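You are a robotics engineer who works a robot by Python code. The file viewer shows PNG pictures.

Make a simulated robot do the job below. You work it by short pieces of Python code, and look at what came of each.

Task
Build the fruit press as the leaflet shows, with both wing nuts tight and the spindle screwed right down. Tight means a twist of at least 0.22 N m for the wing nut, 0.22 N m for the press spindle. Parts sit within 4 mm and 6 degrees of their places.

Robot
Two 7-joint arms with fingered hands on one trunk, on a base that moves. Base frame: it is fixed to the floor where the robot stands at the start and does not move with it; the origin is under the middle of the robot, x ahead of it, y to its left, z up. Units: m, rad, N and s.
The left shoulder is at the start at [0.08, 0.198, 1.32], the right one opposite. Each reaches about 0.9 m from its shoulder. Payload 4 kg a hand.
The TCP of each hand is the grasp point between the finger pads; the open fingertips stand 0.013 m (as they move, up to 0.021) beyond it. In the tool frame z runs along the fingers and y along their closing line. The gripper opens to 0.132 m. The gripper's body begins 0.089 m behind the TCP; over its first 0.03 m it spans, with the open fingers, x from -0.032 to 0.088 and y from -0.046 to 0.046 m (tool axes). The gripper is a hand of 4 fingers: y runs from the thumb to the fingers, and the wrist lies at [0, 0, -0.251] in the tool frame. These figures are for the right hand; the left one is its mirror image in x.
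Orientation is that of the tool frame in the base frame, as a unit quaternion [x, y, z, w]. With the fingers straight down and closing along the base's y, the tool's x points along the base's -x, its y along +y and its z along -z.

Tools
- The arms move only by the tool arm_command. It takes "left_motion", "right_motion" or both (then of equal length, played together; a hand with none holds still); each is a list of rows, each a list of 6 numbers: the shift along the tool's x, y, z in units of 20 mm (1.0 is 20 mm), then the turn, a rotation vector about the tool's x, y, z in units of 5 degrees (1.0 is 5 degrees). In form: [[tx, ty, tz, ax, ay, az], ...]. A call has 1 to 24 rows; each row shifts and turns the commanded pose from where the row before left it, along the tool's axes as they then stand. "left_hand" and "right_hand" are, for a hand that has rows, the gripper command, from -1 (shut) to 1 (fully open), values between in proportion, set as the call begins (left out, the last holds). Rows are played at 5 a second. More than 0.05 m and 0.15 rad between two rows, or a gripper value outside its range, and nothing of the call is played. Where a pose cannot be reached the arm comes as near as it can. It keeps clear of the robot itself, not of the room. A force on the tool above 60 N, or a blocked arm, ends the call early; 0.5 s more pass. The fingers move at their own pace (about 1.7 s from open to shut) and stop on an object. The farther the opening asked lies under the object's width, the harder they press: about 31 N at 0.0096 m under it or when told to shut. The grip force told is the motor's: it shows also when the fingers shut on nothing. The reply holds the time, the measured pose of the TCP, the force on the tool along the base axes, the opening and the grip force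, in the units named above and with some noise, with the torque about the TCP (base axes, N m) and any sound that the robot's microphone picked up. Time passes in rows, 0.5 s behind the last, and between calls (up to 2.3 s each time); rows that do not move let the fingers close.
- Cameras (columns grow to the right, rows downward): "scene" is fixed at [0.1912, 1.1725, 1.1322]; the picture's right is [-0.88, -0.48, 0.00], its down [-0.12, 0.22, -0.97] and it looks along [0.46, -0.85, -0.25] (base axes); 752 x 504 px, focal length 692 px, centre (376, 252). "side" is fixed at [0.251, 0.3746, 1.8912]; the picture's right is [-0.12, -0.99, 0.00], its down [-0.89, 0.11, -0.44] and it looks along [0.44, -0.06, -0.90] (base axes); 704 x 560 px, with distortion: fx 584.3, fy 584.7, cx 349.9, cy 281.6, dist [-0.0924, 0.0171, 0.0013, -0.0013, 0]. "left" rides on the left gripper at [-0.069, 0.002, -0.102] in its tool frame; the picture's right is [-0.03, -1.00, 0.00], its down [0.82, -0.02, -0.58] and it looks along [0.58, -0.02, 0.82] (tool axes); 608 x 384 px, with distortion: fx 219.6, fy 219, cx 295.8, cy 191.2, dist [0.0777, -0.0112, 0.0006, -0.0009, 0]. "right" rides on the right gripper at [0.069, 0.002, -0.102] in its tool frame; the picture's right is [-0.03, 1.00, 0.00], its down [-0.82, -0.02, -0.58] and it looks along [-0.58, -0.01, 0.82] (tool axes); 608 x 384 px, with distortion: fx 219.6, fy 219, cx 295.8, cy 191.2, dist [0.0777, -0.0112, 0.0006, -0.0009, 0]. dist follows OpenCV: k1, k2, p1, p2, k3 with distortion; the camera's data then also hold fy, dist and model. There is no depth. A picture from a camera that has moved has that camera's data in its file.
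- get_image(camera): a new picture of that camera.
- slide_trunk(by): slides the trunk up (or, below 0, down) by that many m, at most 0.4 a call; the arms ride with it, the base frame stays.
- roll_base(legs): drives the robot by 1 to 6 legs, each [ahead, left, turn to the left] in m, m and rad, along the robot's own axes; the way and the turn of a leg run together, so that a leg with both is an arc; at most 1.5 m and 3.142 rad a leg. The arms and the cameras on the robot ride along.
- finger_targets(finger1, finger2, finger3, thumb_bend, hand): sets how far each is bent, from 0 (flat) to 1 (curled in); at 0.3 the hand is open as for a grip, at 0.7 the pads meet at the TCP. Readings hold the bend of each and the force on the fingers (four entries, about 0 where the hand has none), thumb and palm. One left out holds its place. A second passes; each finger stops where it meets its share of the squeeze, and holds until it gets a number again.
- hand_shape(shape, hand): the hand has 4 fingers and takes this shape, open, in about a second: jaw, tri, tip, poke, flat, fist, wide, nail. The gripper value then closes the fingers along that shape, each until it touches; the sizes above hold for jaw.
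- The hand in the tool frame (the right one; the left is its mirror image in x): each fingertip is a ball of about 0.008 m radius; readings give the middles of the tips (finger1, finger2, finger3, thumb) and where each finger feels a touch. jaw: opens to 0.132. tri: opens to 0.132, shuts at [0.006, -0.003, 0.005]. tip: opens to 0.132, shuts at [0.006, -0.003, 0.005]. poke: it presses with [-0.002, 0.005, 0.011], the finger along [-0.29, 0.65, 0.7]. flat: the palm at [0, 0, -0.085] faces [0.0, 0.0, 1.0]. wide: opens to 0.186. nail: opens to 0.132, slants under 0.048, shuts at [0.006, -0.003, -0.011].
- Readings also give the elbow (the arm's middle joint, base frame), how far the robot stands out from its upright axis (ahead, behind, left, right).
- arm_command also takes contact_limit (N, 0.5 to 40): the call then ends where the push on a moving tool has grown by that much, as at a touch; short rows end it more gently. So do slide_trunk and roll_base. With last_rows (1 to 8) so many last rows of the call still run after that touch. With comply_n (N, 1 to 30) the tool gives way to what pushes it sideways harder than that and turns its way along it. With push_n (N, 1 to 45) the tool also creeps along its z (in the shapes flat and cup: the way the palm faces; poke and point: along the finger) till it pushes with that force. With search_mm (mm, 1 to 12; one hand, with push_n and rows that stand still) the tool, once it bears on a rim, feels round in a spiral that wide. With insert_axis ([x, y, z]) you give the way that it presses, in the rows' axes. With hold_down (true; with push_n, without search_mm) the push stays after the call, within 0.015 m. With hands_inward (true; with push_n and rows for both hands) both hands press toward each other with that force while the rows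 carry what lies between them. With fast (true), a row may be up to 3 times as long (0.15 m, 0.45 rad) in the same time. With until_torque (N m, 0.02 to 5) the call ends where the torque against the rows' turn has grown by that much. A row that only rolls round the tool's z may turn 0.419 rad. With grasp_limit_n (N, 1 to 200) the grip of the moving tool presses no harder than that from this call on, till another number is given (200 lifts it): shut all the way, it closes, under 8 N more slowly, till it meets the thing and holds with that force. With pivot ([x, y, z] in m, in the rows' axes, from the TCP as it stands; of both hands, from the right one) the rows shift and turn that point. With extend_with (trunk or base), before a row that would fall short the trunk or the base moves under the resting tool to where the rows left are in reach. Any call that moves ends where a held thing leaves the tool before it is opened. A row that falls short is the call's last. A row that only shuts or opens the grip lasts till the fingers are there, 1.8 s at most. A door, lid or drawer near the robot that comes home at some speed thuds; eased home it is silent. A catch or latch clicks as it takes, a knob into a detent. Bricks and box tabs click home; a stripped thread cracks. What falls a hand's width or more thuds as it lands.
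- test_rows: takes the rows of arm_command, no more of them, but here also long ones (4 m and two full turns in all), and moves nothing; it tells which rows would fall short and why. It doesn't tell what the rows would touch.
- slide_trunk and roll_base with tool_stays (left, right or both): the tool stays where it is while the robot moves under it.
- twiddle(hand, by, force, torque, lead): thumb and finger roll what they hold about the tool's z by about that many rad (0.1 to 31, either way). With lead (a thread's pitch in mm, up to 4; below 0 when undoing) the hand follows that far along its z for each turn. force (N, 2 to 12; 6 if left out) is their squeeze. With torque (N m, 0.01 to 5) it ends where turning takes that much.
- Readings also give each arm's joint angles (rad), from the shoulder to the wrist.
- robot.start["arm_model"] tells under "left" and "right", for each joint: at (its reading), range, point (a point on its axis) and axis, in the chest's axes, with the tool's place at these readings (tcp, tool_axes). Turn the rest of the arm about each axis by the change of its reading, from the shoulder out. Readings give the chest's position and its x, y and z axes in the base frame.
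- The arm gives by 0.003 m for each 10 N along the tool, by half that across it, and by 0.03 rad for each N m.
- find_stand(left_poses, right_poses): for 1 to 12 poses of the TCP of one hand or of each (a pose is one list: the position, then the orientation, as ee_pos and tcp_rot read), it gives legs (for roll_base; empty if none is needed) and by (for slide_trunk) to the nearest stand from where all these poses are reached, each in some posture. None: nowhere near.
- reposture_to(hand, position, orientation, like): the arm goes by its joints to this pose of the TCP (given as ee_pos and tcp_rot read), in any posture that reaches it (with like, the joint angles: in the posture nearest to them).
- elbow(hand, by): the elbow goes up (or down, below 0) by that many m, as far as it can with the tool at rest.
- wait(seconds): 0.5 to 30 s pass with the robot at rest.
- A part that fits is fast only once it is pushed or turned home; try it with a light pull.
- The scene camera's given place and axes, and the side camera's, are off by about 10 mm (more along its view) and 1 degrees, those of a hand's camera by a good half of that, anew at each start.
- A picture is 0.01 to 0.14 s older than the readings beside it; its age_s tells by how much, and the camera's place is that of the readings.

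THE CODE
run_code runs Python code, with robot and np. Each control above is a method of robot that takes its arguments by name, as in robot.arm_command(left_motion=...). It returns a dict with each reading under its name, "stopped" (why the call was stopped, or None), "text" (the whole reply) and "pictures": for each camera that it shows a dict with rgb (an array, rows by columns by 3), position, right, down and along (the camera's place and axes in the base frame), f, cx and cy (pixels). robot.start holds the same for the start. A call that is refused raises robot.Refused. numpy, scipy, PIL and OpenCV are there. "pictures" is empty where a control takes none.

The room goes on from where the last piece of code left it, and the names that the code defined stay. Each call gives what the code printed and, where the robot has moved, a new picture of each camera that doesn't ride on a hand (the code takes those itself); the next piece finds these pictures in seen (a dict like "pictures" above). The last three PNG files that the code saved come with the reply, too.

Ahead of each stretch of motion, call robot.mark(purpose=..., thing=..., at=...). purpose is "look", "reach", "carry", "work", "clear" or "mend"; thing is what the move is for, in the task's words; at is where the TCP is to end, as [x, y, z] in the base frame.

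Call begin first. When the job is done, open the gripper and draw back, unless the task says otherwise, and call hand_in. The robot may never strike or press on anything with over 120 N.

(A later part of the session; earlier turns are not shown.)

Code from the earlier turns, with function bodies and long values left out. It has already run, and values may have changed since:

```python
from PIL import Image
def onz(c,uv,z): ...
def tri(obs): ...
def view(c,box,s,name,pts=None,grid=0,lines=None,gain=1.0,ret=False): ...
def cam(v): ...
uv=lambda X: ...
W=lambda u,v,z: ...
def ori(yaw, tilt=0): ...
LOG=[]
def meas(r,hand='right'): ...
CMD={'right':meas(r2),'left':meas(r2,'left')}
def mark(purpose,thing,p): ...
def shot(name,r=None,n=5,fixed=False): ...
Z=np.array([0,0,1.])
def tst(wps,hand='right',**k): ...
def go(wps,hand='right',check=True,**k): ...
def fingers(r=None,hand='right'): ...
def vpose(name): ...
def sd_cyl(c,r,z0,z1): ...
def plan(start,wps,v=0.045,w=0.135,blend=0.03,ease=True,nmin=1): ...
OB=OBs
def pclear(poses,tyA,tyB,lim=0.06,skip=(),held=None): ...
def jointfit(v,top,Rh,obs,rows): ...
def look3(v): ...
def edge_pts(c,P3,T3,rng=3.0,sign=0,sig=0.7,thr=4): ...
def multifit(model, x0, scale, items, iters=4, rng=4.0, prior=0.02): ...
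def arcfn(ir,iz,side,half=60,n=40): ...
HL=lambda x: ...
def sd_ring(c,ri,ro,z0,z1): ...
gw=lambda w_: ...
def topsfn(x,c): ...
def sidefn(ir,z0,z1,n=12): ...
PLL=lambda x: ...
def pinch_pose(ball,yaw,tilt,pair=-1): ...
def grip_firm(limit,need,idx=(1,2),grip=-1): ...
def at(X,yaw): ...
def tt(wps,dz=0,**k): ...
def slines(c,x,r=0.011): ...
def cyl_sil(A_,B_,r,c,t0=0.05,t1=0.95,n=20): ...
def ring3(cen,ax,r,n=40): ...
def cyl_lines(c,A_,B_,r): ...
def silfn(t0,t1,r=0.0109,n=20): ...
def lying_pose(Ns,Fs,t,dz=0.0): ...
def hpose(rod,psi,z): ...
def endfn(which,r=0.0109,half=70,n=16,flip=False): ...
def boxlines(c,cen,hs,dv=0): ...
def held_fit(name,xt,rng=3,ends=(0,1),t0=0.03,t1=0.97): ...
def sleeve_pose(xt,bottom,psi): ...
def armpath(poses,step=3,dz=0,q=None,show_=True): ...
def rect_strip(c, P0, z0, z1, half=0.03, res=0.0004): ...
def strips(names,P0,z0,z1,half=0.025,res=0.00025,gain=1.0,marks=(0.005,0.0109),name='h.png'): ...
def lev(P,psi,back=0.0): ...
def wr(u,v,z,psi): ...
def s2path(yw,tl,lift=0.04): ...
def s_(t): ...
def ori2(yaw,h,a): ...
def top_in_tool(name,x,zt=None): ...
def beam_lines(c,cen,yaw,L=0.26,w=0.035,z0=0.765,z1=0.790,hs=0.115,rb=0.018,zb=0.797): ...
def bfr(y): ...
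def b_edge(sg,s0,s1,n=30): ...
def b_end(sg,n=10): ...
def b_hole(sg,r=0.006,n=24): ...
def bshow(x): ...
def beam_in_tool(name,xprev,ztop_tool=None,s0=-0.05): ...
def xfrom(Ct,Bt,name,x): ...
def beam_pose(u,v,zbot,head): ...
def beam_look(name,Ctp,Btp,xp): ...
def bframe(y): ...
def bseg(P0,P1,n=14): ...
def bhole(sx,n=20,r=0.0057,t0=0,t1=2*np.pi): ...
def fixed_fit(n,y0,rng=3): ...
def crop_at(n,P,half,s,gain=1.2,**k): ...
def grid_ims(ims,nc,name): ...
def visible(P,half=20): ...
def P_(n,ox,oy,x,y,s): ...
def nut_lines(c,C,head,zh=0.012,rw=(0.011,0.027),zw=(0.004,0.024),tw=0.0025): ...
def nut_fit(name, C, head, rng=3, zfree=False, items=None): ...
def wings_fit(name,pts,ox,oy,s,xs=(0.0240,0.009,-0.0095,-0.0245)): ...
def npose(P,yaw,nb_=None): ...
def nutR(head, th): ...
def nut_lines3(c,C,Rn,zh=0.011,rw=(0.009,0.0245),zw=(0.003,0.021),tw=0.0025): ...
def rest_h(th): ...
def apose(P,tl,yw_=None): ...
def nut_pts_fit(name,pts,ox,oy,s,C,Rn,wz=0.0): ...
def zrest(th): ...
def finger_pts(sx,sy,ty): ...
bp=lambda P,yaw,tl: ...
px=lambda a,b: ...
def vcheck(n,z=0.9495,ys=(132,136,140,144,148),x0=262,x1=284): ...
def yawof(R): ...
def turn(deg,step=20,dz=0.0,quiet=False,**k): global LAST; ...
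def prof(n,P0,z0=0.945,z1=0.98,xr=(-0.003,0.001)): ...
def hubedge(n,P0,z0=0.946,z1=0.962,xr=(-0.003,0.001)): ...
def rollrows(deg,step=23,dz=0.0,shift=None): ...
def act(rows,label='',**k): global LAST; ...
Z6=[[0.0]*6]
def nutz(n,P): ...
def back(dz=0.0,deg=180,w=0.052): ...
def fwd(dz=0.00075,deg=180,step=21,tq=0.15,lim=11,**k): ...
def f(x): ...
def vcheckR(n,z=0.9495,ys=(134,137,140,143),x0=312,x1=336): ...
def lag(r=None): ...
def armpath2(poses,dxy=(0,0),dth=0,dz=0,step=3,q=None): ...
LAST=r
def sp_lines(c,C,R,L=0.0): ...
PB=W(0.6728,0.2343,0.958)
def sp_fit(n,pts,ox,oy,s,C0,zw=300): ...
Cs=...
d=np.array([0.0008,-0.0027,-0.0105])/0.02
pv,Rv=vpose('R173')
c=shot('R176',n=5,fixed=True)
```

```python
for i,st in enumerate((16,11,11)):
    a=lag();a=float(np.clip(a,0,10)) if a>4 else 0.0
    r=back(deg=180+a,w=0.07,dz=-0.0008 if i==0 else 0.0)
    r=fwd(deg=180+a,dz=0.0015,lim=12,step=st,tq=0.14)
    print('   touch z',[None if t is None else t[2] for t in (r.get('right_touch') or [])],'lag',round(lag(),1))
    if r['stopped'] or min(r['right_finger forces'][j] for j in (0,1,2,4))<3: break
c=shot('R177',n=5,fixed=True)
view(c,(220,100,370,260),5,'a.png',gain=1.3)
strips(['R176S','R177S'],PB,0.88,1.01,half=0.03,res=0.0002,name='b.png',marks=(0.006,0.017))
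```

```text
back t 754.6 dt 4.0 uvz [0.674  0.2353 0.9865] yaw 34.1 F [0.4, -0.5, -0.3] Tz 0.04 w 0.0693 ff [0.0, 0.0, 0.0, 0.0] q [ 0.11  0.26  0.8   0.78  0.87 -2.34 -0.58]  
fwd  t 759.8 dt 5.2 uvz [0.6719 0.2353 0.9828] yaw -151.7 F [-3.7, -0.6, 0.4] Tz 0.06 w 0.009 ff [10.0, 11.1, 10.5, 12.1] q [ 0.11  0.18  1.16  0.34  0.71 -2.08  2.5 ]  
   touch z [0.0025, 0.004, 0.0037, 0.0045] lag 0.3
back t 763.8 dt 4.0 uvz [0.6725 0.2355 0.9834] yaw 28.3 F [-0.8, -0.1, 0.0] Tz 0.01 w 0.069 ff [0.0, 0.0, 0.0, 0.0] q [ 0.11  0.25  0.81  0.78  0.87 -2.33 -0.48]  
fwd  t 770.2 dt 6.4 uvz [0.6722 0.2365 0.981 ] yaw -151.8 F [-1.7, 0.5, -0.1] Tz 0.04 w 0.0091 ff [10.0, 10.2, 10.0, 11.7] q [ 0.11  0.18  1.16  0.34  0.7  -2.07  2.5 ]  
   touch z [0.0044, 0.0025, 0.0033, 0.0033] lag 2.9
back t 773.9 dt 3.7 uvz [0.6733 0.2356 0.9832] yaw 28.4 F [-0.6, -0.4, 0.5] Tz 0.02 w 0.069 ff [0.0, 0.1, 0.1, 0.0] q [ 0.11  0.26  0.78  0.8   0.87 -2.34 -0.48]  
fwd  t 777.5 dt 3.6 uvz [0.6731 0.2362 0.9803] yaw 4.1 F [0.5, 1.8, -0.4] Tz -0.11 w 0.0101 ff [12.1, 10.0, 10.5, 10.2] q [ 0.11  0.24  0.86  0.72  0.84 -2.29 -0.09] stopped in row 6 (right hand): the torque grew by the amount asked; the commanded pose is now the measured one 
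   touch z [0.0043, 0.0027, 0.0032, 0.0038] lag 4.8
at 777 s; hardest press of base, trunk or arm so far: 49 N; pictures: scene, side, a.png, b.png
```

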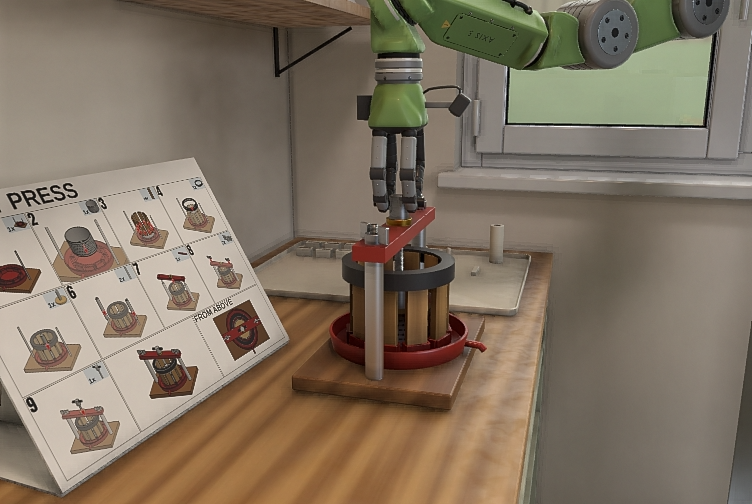

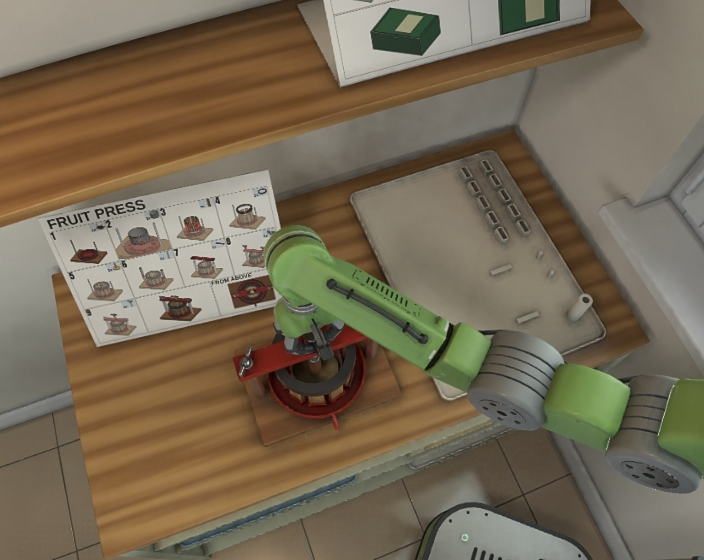

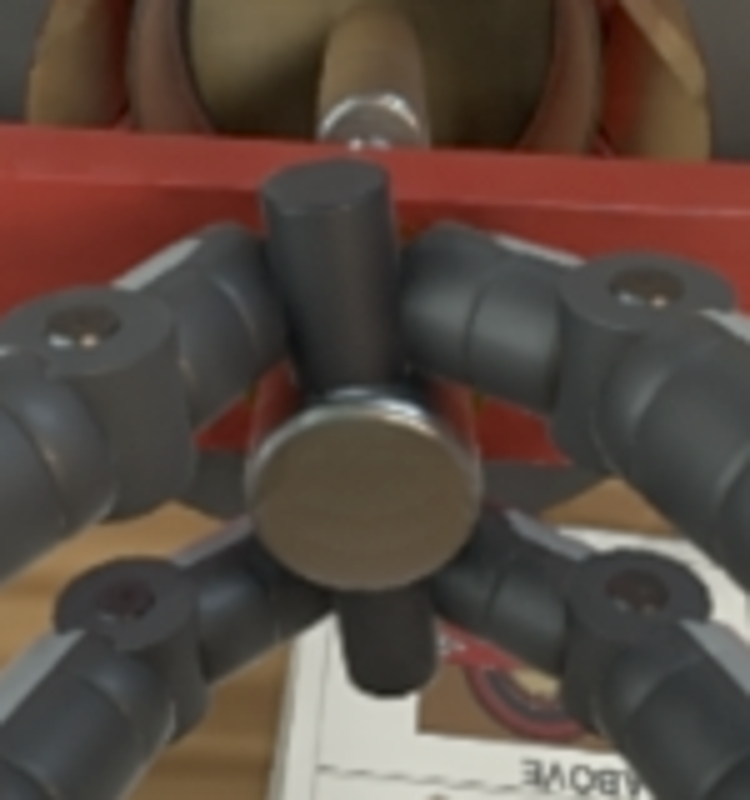

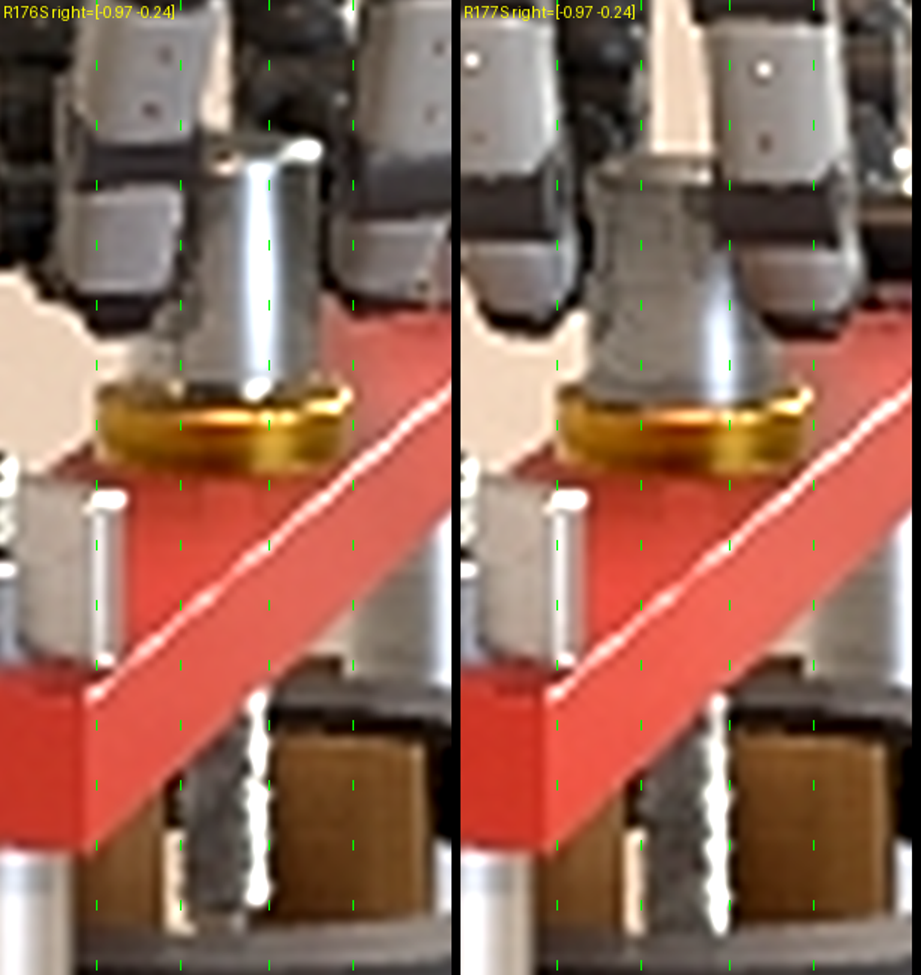

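```python
r=act(Z6+[[0,0,0,0,0,2.2/5]]*22,'tight',right_hand=-1,until_torque=0.38,grasp_limit_n=22);print(lag(),r['right_wrist_torque']);fingers()
if r['stopped'] and 'torque' in r['stopped']:
    r=act([[0,0,0,0,0,1.0/5]]*3+Z6*2,'check');print(lag(),r['right_wrist_torque']);fingers()
c=shot('R178',n=4,fixed=True)
grid_ims([view(cam(n),(220,100,370,260),5,None,gain=1.3,ret=True) for n in ('R177','R178')],2,'a.png')
```

```text
tight t 779.2 dt 1.7 uvz [0.6724 0.2364 0.9797] yaw -2.3 F [-0.6, 2.5, 0.7] Tz 0.21 w 0.0101 ff [20.2, 20.6, 18.2, 21.7] q [ 0.11  0.23  0.87  0.7   0.82 -2.27  0.01] stopped in row 5 (right hand): the torque grew by the amount asked; the commanded pose is now the measured one 
8.530765609948135 [0.02, -0.01, 0.21]
  bend [0.71, 0.67, 0.7, 0.66] forces [20.2, 20.6, 18.2, 0.0, 21.7, 0.1] tips [[0.0181, 0.0068, 0.004], [-0.0178, 0.0134, 0.0043], [-0.0183, -0.0093, 0.005], [0.0176, -0.0135, 0.0052]] touch [[0.0182, 0.0029, 0.0036], [-0.0198, 0.0094, 0.0028], [-0.0189, -0.0044, 0.0023], [0.019, -0.01, 0.0032]]
check t 780.3 dt 1.1 uvz [0.6724 0.2365 0.9796] yaw -4.7 F [-1.1, 2.6, 0.1] Tz 0.4 w 0.0101 ff [18.9, 22.4, 16.5, 23.5] q [ 0.11  0.23  0.88  0.69  0.82 -2.27  0.05]  
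8.530765609948135 [0.02, -0.01, 0.4]
  bend [0.71, 0.67, 0.7, 0.66] forces [18.9, 22.4, 16.5, 0.0, 23.5, 0.0] tips [[0.0181, 0.0068, 0.004], [-0.0178, 0.0134, 0.0043], [-0.0183, -0.0093, 0.005], [0.0176, -0.0135, 0.0052]] touch [[0.0176, 0.0017, 0.0021], [-0.019, 0.0089, 0.0035], [-0.0178, -0.0044, 0.0028], [0.019, -0.0105, 0.004]]
at 780 s; hardest press of base, trunk or arm so far: 49 N; pictures: scene, side, a.png
```

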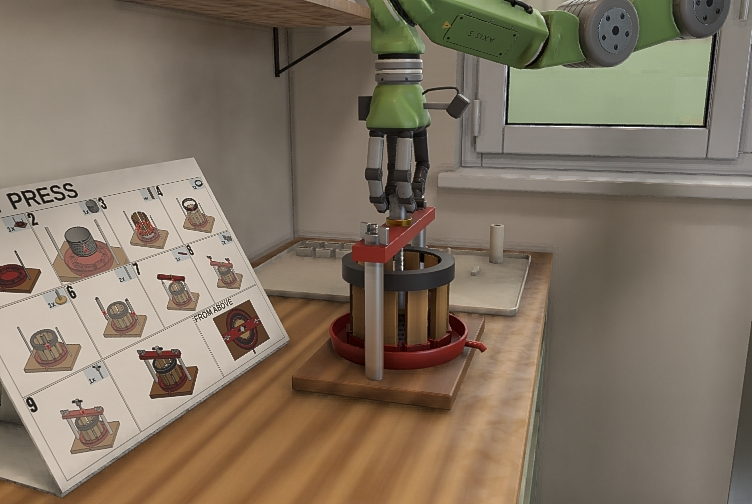

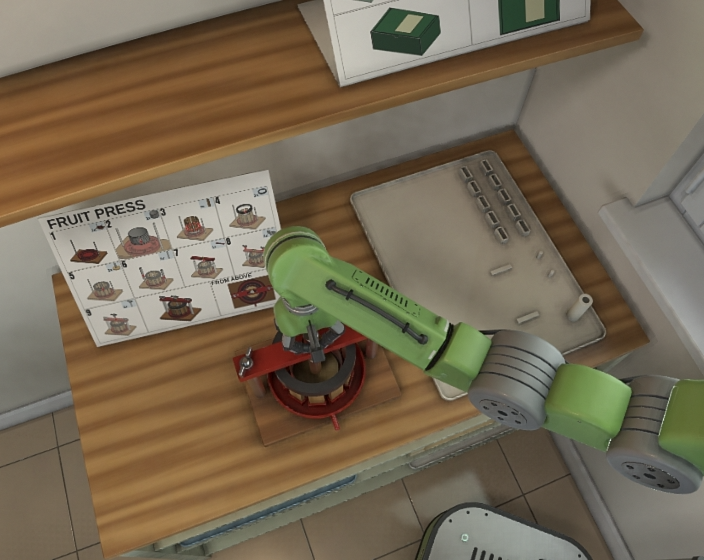

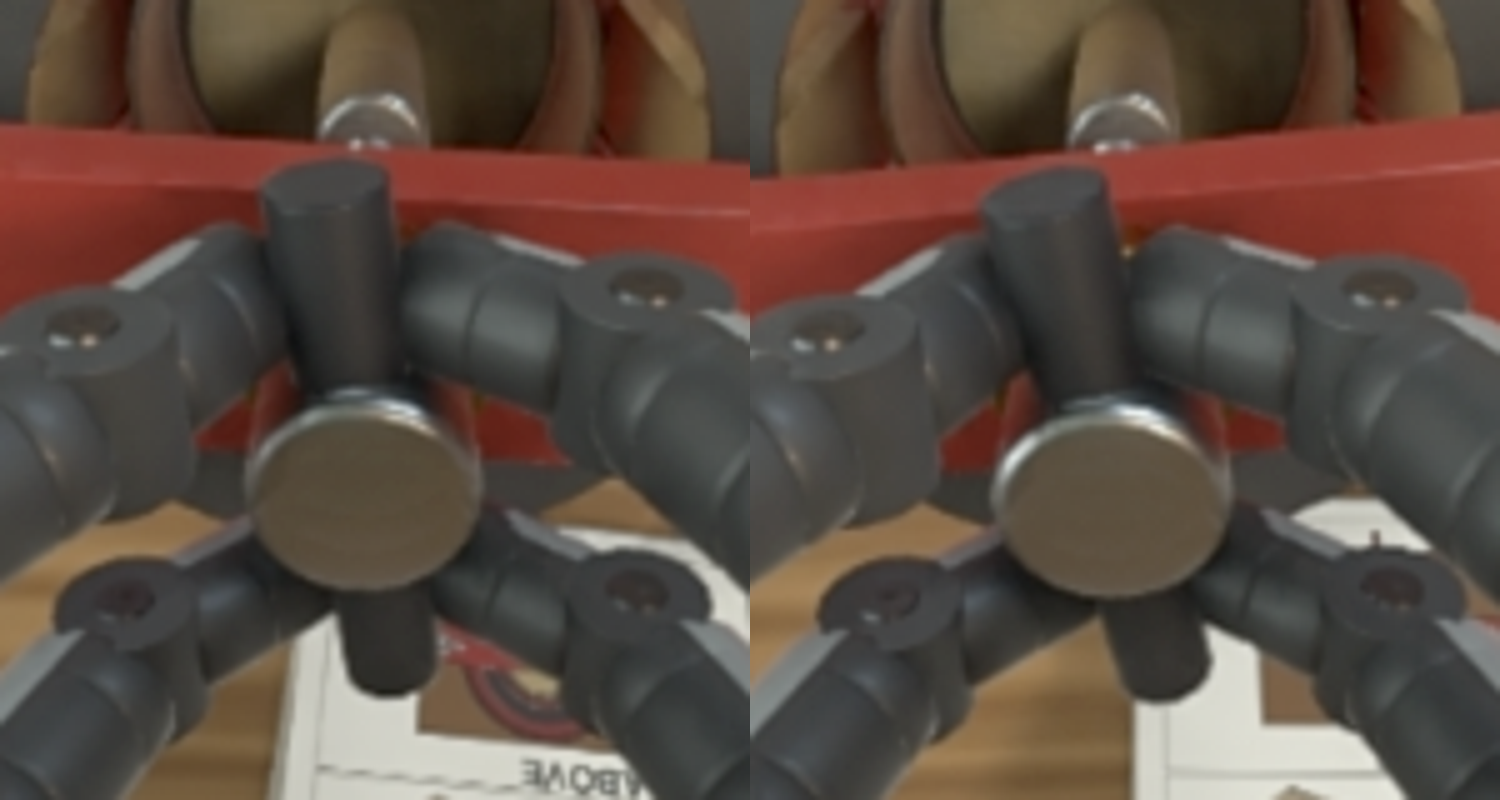

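```python
import re
for r_ in LOG:
    m=[l for l in r_['text'].split('\n') if re.search('sound|crack|thud|click|heard|micro',l)]
    if m: print(r_['t'],m)
p0,R0=meas(LAST)
END=W(0.56,0.06,1.07)
mark('clear','press spindle',END)
r=act(Z6,'open',right_hand=gw(0.05),grasp_limit_n=200);fingers()
assert r.get('right_touch') is None and r['right_width']>0.04
CMD['right']=(meas(r)[0],ori(yawof(meas(r)[1]),0))
OB['handle']=sd_cyl((0.6725,0.236),0.035,0.958,0.988)
p0,R0=CMD['right']
wp=[(p0+0.06*Z,R0),(W(0.62,0.17,1.065),ori(15,0)),(END,ori(35,0))]
ps=plan(CMD['right'],wp,v=0.04,blend=0.025);print(pclear(ps[3:],0.05,0.05,0.04));qs=armpath2(ps,step=3);print('min q2',qs[:,1].min(),tst(wp))
```

```text
open t 781.7 dt 1.4 uvz [0.6721 0.2363 0.9799] yaw -5.5 F [0.0, 0.1, -0.3] Tz 0.01 w 0.0499 ff [0.1, 0.1, 0.1, 0.1] q [ 0.11  0.23  0.88  0.69  0.82 -2.27  0.06]  
  bend [0.55, 0.55, 0.55, 0.55] forces [0.1, 0.1, 0.1, 0.1, 0.1, 0.0] tips [[0.0183, 0.0326, 0.0043], [-0.0176, 0.0317, 0.0047], [-0.018, -0.0332, 0.0049], [0.0183, -0.0329, 0.0048]] touch None
[]
0 [0.672 0.236 0.993] q [ 0.11  0.23  0.91  0.68  0.84 -2.3   0.08] e 0.0001 elb [0.44 0.04 1.2 ] sh [ 0.29 -0.1   1.41] [(127, 'handle'), (129, 'shelf')]
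3 [0.648 0.206 1.052] q [ 0.13  0.03  1.22  0.72  1.05 -2.58  0.11] e 0.0 elb [0.42 0.01 1.22] sh [ 0.29 -0.1   1.41] [(153, 'shelf'), (185, 'handle')]
6 [0.594 0.122 1.067] q [ 0.2  -0.46  1.56  0.96  1.26 -2.82 -0.1 ] e 0.0 elb [ 0.36 -0.05  1.21] sh [ 0.29 -0.1   1.41] [(207, 'shelf'), (220, 'handle')]
9 [0.564 0.067 1.07 ] q [ 0.29 -0.77  1.66  1.18  1.3  -2.86 -0.32] e 0.0016 elb [ 0.32 -0.08  1.21] sh [ 0.29 -0.1   1.41] [(221, 'wallR'), (233, 'nutR')]
10 [0.56 0.06 1.07] q [ 0.3  -0.81  1.66  1.22  1.3  -2.86 -0.36] e 0.0028 elb [ 0.31 -0.08  1.21] sh [ 0.29 -0.1   1.41] [(220, 'wallR'), (235, 'nutR')]
min q2 -0.8078125773668648 row 9, 10 (row 9: the arm would meet the robot's body; short by 0.014 m and 0.035 rad; no clear posture reaches the last pose from here; it does with the base 0.0 m ahead and 0.1 to the left; it does with the tool turned by [0.192, -0.175, 0.0] rad about the base axes; with extend_with the robot looks for a place from which the rows are in reach)
at 782 s; hardest press of base, trunk or arm so far: 49 N; pictures: scene, side
```

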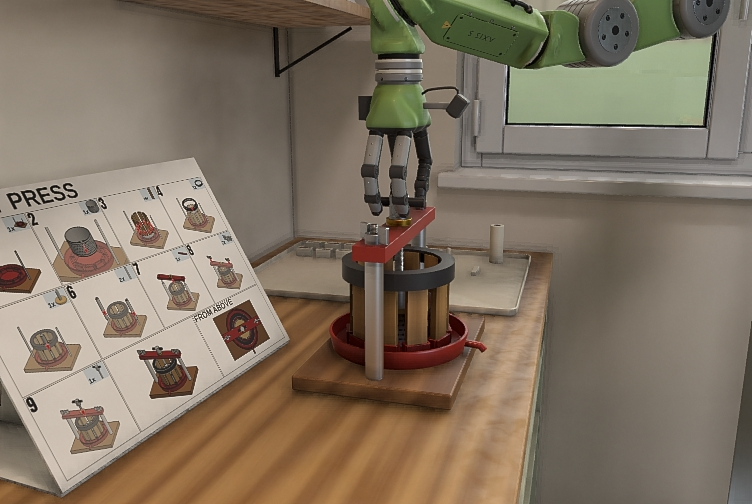

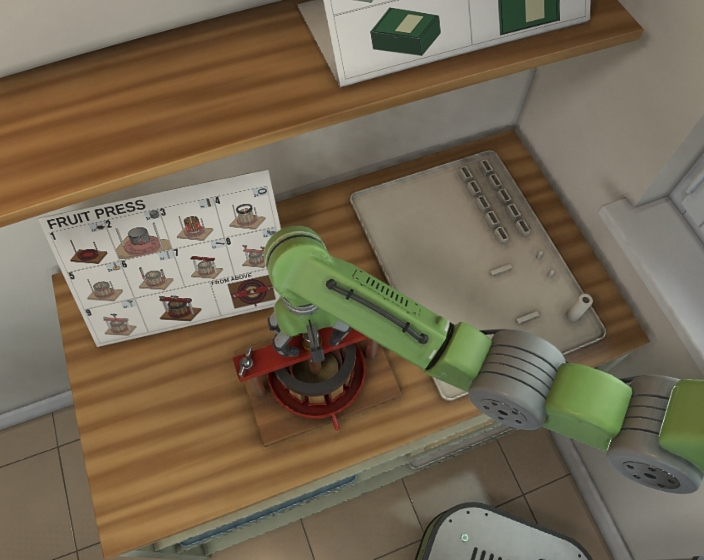

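```python
END=W(0.70,-0.05,1.05)
wp=[(p0+0.062*Z,R0),(W(0.688,0.11,1.062),ori(35,0)),(END,ori(80,0))]
ps=plan(CMD['right'],wp,v=0.042,blend=0.025);print(pclear(ps[3:],0.074,0.074,0.04),pclear(ps[:4],0.04,0.04,0.04));qs=armpath2(ps,step=4);print('min q2',qs[:,1].min(),tst(wp))
assert qs[:,1].min()>-0.56
mark('clear','press spindle',END)
r=go(wp,v=0.042,blend=0.025,grip=gw(0.13))
c=shot('R179',n=8,fixed=True)
view(c,(120,60,470,330),4,'a.png',gain=1.2)
view(cam('R179S'),(280,170,500,420),5,'b.png',gain=1.2)
view(cam('R179D'),(215,280,420,455),6,'c.png',gain=1.3)
```

```text
[] [(0.6, 'handle', 'fingerB-1', 0.0), (32.2, 'beam', 'fingerA+1', 0.0), (32.3, 'bush', 'fingerB-1', 0.0)]
0 [0.672 0.236 0.995] q [ 0.11  0.23  0.91  0.68  0.84 -2.3   0.08] e 0.0002 elb [0.44 0.04 1.2 ] sh [ 0.29 -0.1   1.41] [(128, 'handle'), (129, 'shelf')]
4 [0.679 0.18  1.051] q [ 0.21  0.09  1.14  0.74  1.06 -2.59 -0.12] e 0.0 elb [0.44 0.01 1.22] sh [ 0.29 -0.1   1.41] [(122, 'shelf'), (185, 'handle')]
8 [0.69  0.081 1.06 ] q [ 0.41 -0.08  1.23  0.91  1.27 -2.83 -0.63] e 0.0 elb [ 0.43 -0.04  1.2 ] sh [ 0.29 -0.1   1.41] [(111, 'shelf'), (210, 'nutR')]
12 [ 0.698 -0.017  1.052] q [ 0.63 -0.2   1.27  0.99  1.3  -2.86 -1.31] e 0.0002 elb [ 0.42 -0.07  1.19] sh [ 0.29 -0.1   1.41] [(103, 'shelf'), (226, 'nutR')]
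15 [ 0.7  -0.05  1.05] q [ 0.71 -0.21  1.26  1.01  1.3  -2.86 -1.55] e 0.0001 elb [ 0.42 -0.08  1.19] sh [ 0.29 -0.1   1.41] [(101, 'shelf'), (239, 'nutR')]
min q2 -0.20810287729432383 None
t 785.4 stop None uvz [ 0.701  -0.0514  1.0511] F [-0.2, 0.0, 0.4] T [-0.04, -0.02, -0.01] w 0.1313 g 0.0 q [0.705, -0.206, 1.258, 1.009, 1.309, -2.88, -1.534]
  err mm [ 1.  -1.4  1.1] deg [-0.29  0.22  0.05] {"right joints allow a turn about the tool's z of": [4.887, -1.396], 'hardest press of base, trunk or arm so far': '49 N', 'stops so far': 1}
at 785 s; hardest press of base, trunk or arm so far: 49 N; pictures: scene, side, a.png, b.png, c.png
```

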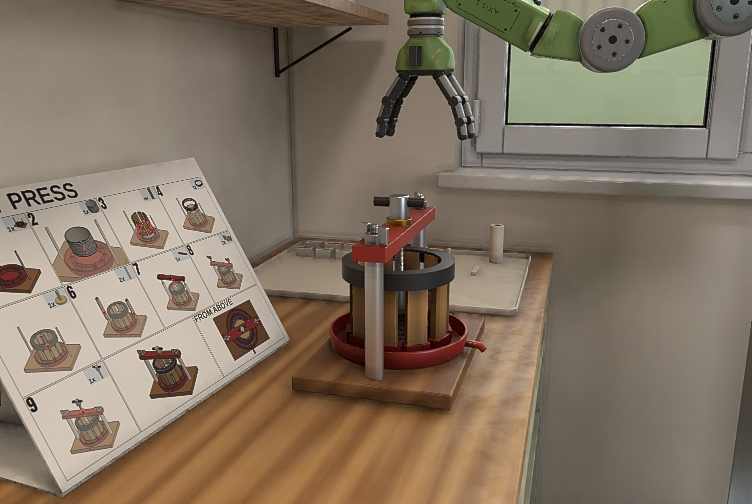

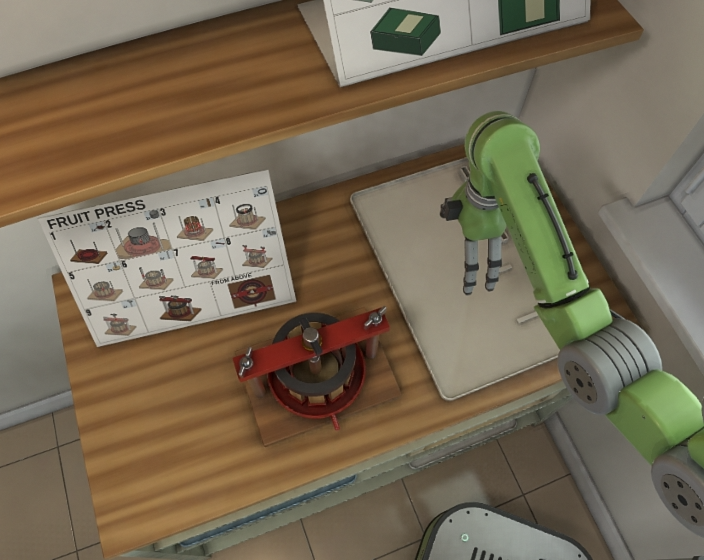

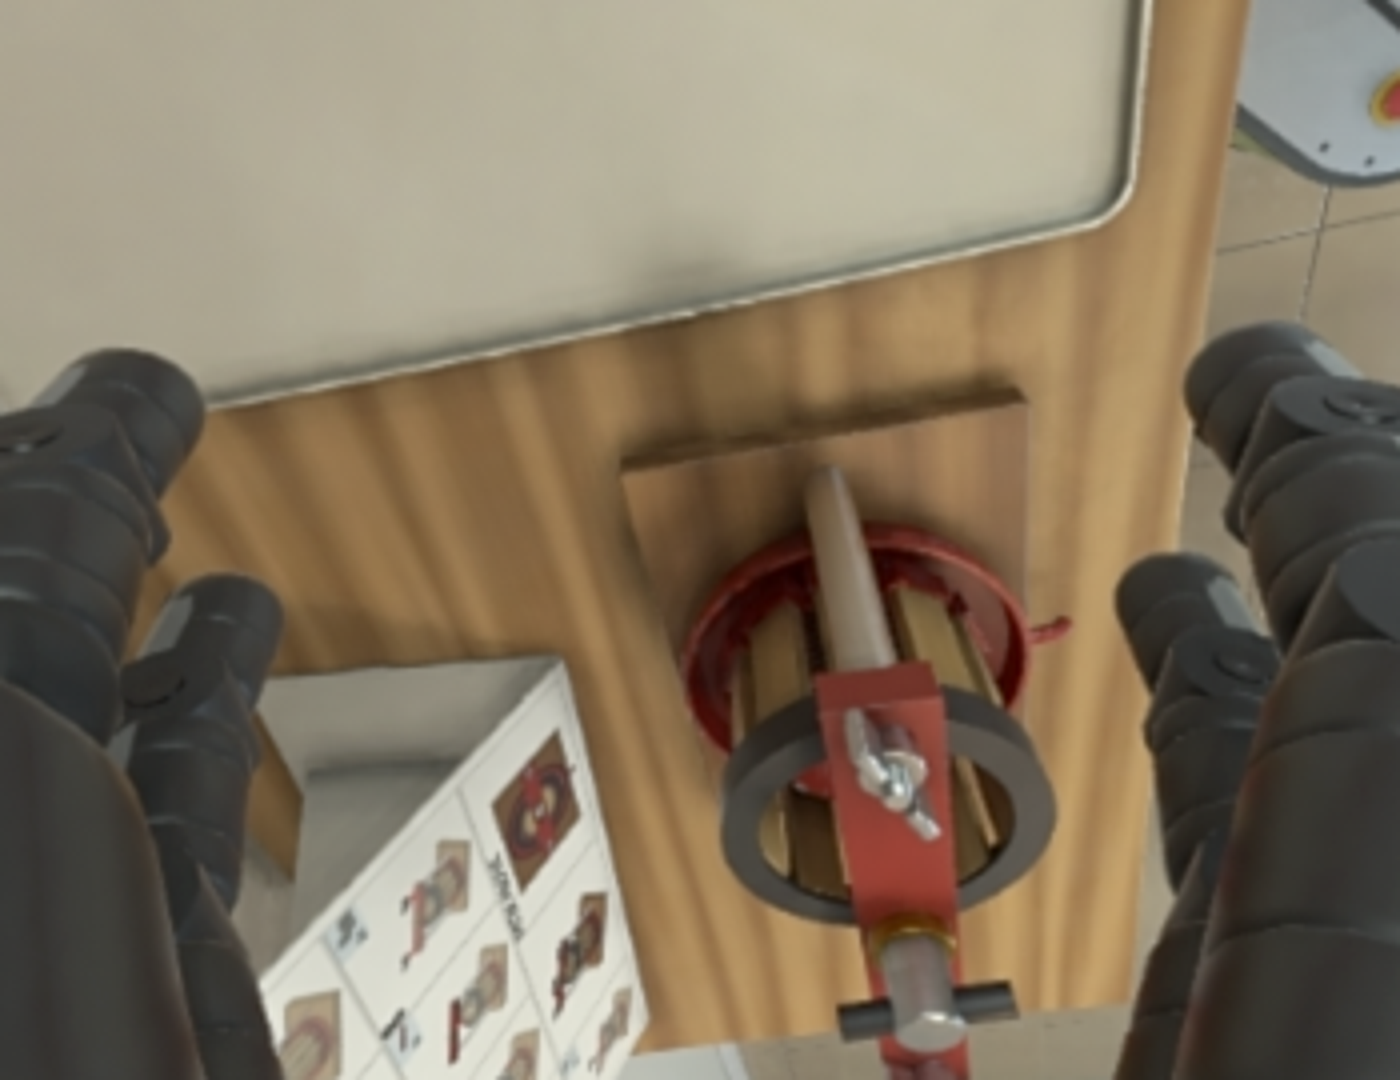

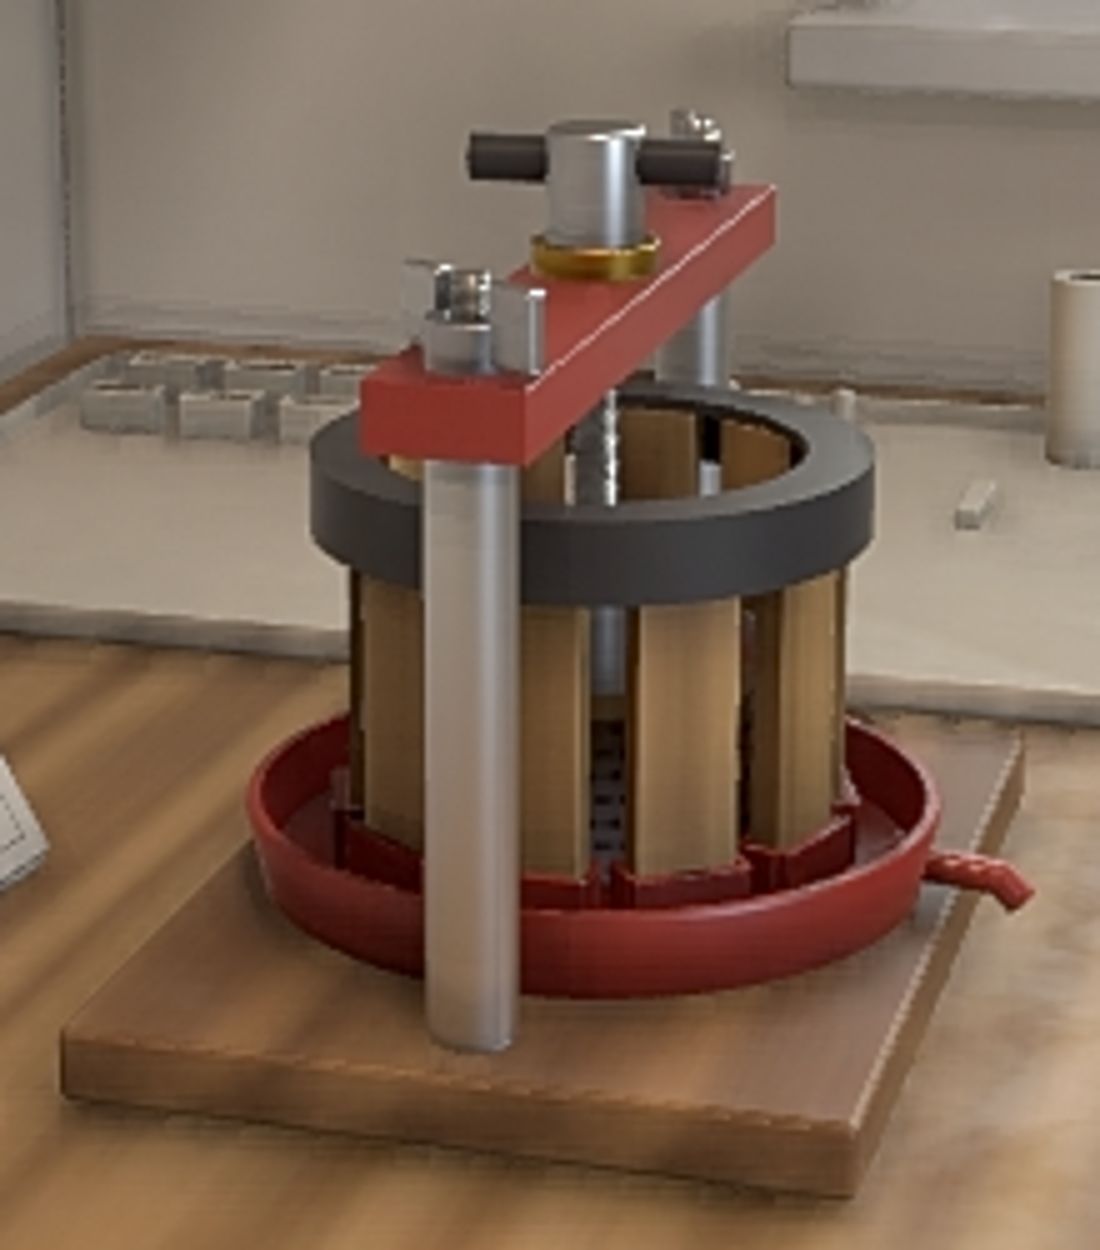

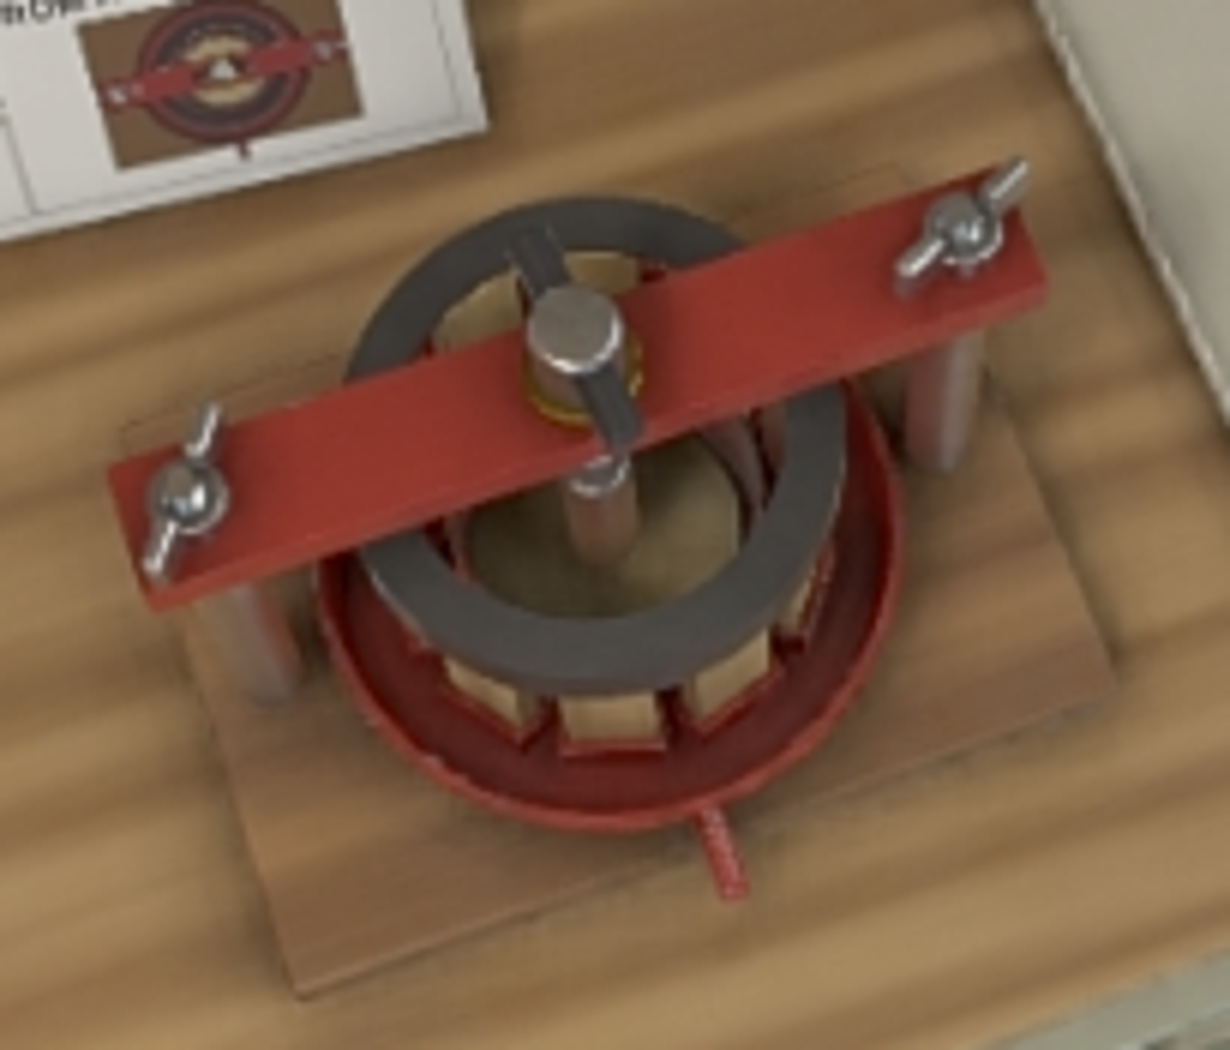

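```python
ims=[]
for n in ('R175','R146'):
    a=Image.fromarray(cam(n)['rgb']).crop((200,180,500,384)).rotate(180).resize((1200,816),Image.BICUBIC);ims.append(a)
ims[0].save('a.png');ims[1].save('b.png')
A=cam('R127D')['rgb'].astype(float);B=cam('R179D')['rgb'].astype(float)
import cv2
def shift(A,B,box):
    a=A[box[1]:box[3],box[0]:box[2]].mean(2).astype(np.float32);b=B[box[1]:box[3],box[0]:box[2]].mean(2).astype(np.float32)
    w_=cv2.createHanningWindow(a.shape[::-1],cv2.CV_32F);return np.round(cv2.phaseCorrelate(a,b,w_)[0],2)
print('side: pan front',shift(A,B,(275,385,355,440)),'leaflet',shift(A,B,(100,200,280,320)))
A=cam('R127S')['rgb'].astype(float);B=cam('R179S')['rgb'].astype(float)
print('scene: board/pan',shift(A,B,(290,310,490,415)),'hoop/staves',shift(A,B,(340,262,460,340)))
print('left nut',shift(cam('R153S')['rgb'].astype(float),B,(354,216,390,252)))
view(cam('R179S'),(125,335,280,405),9,'c.png',gain=1.0)
```

```text
side: pan front [ 0.11 -0.01] leaflet [ 0. -0.]
scene: board/pan [-0.03 -0.05] hoop/staves [-0.09 -0.08]
left nut [-0.41  0.19]
at 785 s; hardest press of base, trunk or arm so far: 49 N; pictures: a.png, b.png, c.png
```

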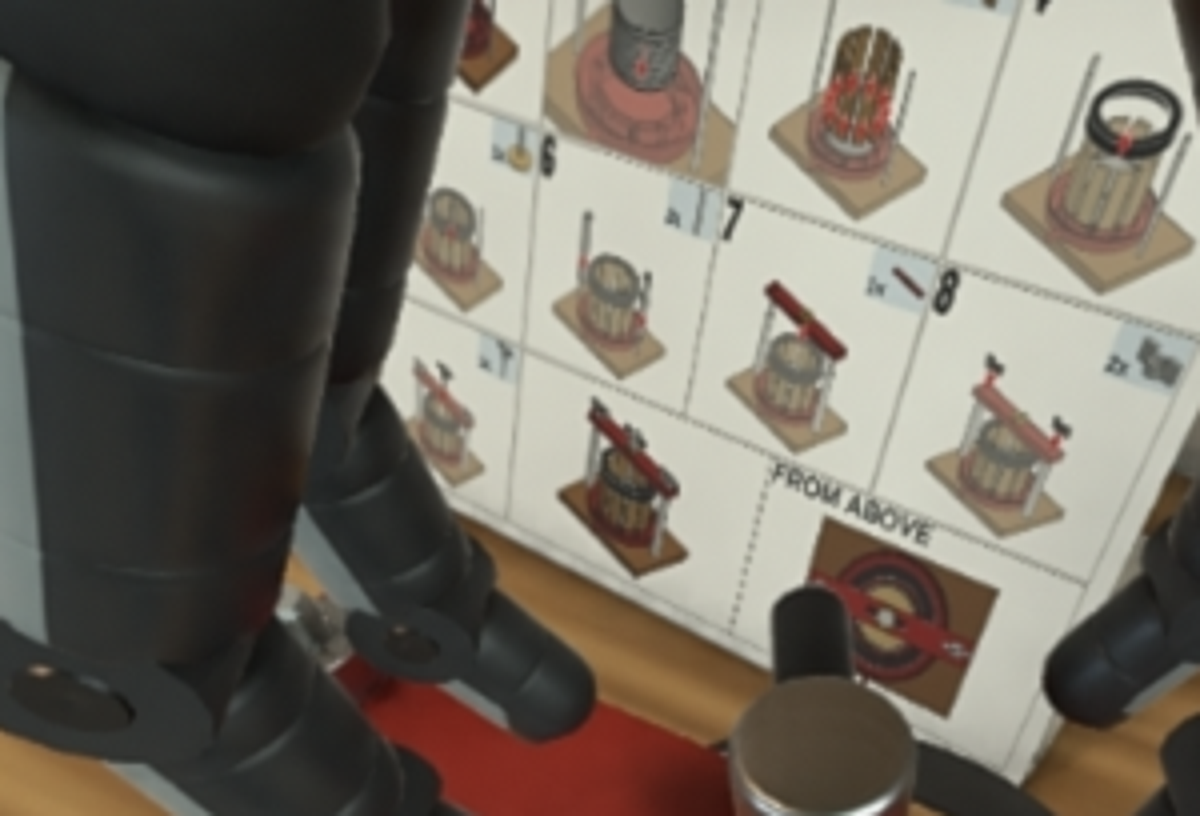

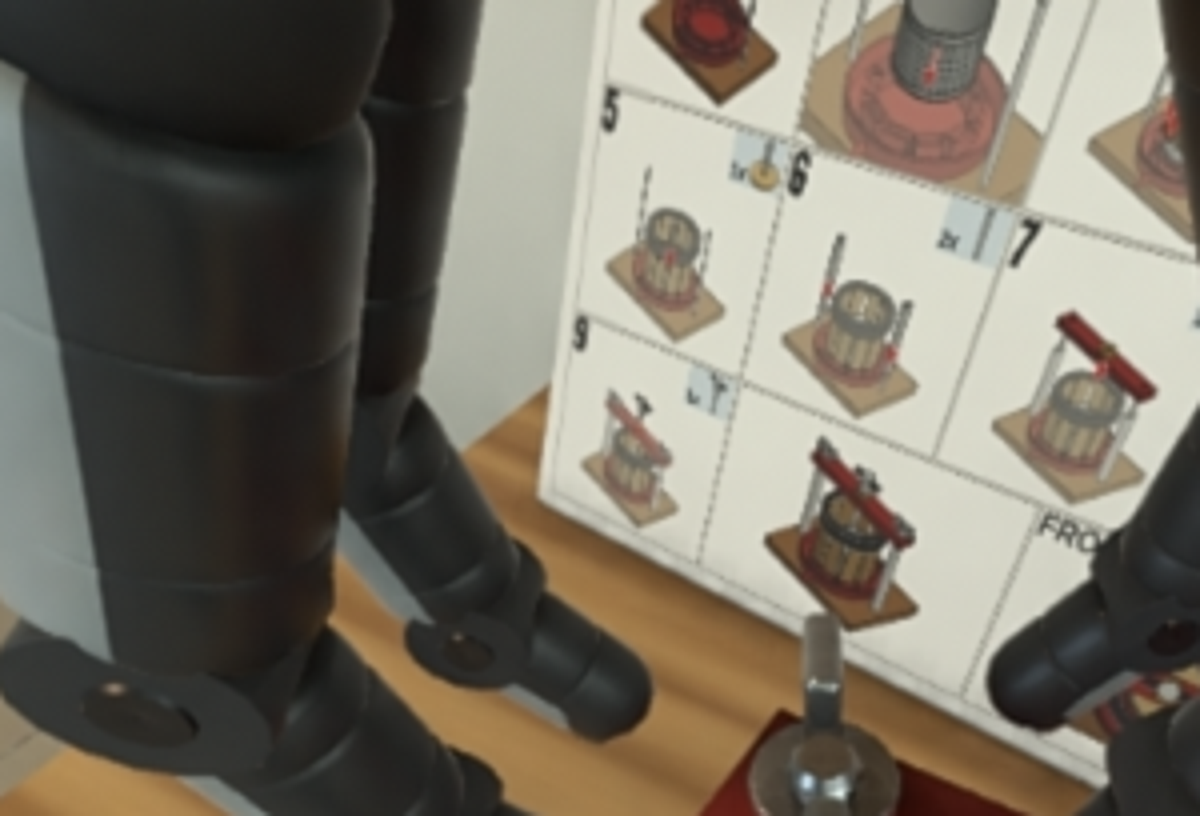

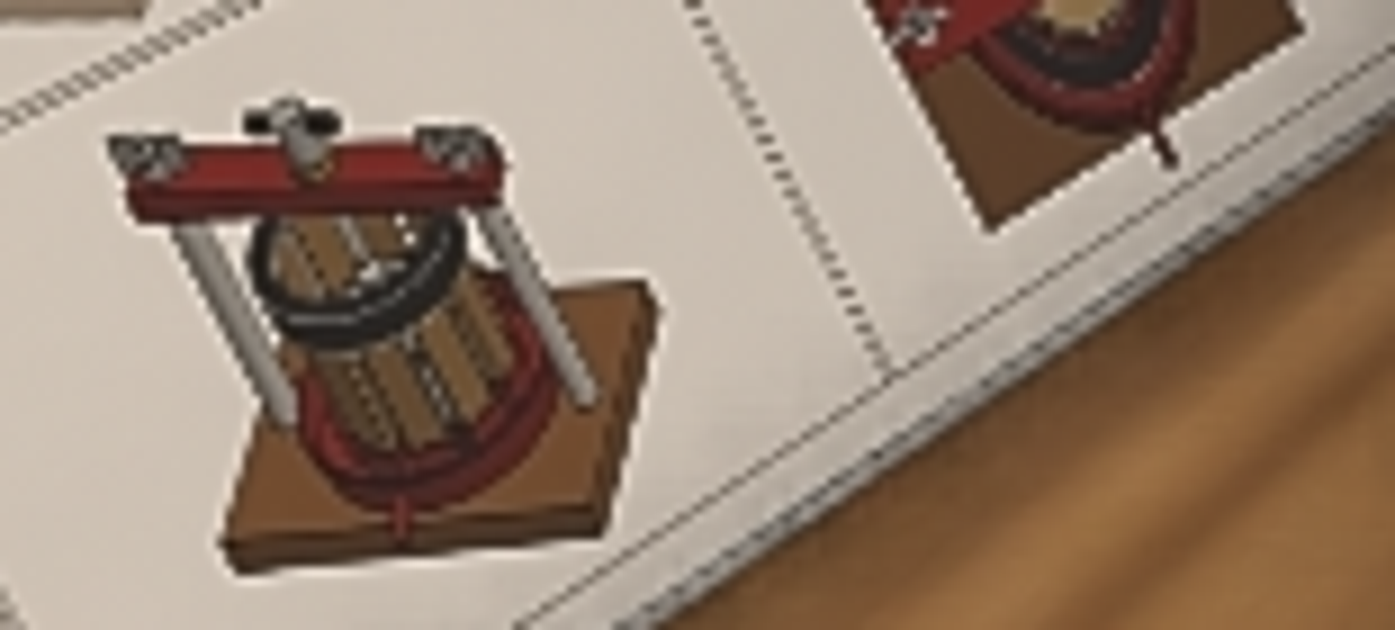

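```python
cD=cam('R179D');px=lambda a,b:(215+a/6-0.5,280+b/6-0.5)
for nm,a,b,z_,ref in (('left nut',(154,572),(212,410),0.9705,-48.1+9.5),('right nut',(905,272),(1022,168),0.9705,-72+2.5),('spindle',(625,440),(530,235),0.9795,-4.7+9.5)):
    A_,B_=onz(cD,px(*a),z_),onz(cD,px(*b),z_);d=uv(B_-A_);print(nm,'heading',round(np.degrees(np.arctan2(d[1],d[0])),1),'at tightening',round(ref,1),'centre',uv((A_+B_)/2).round(4))
c7=cam('R177');print('stem top',[ (uv(X).round(4),e) for X,e in [tri([(cD,px(600,472)),(c7,(220+372/5-0.5,100+135/5-0.5))])]])
grid_ims([view(cam(n),(350,190,440,265),8,None,gain=1.2,ret=True) for n in ('R166S','R179S')],2,'a.png')
print(LAST['hardest press of base, trunk or arm so far'],LAST['right_width'],LAST.get('right_touch'))
```

```text
left nut heading -35.9 at tightening -38.6 centre [0.6727 0.349  0.9705]
right nut heading -67.5 at tightening -69.5 centre [0.6711 0.1192 0.9705]
spindle heading 4.0 at tightening 4.8 centre [0.6735 0.2339 0.9795]
stem top [(array([0.6688, 0.2345, 0.8774]), [array([0., 0.]), array([0. , 0.1])])]
49 N 0.1313 None
at 785 s; hardest press of base, trunk or arm so far: 49 N; pictures: a.png
```

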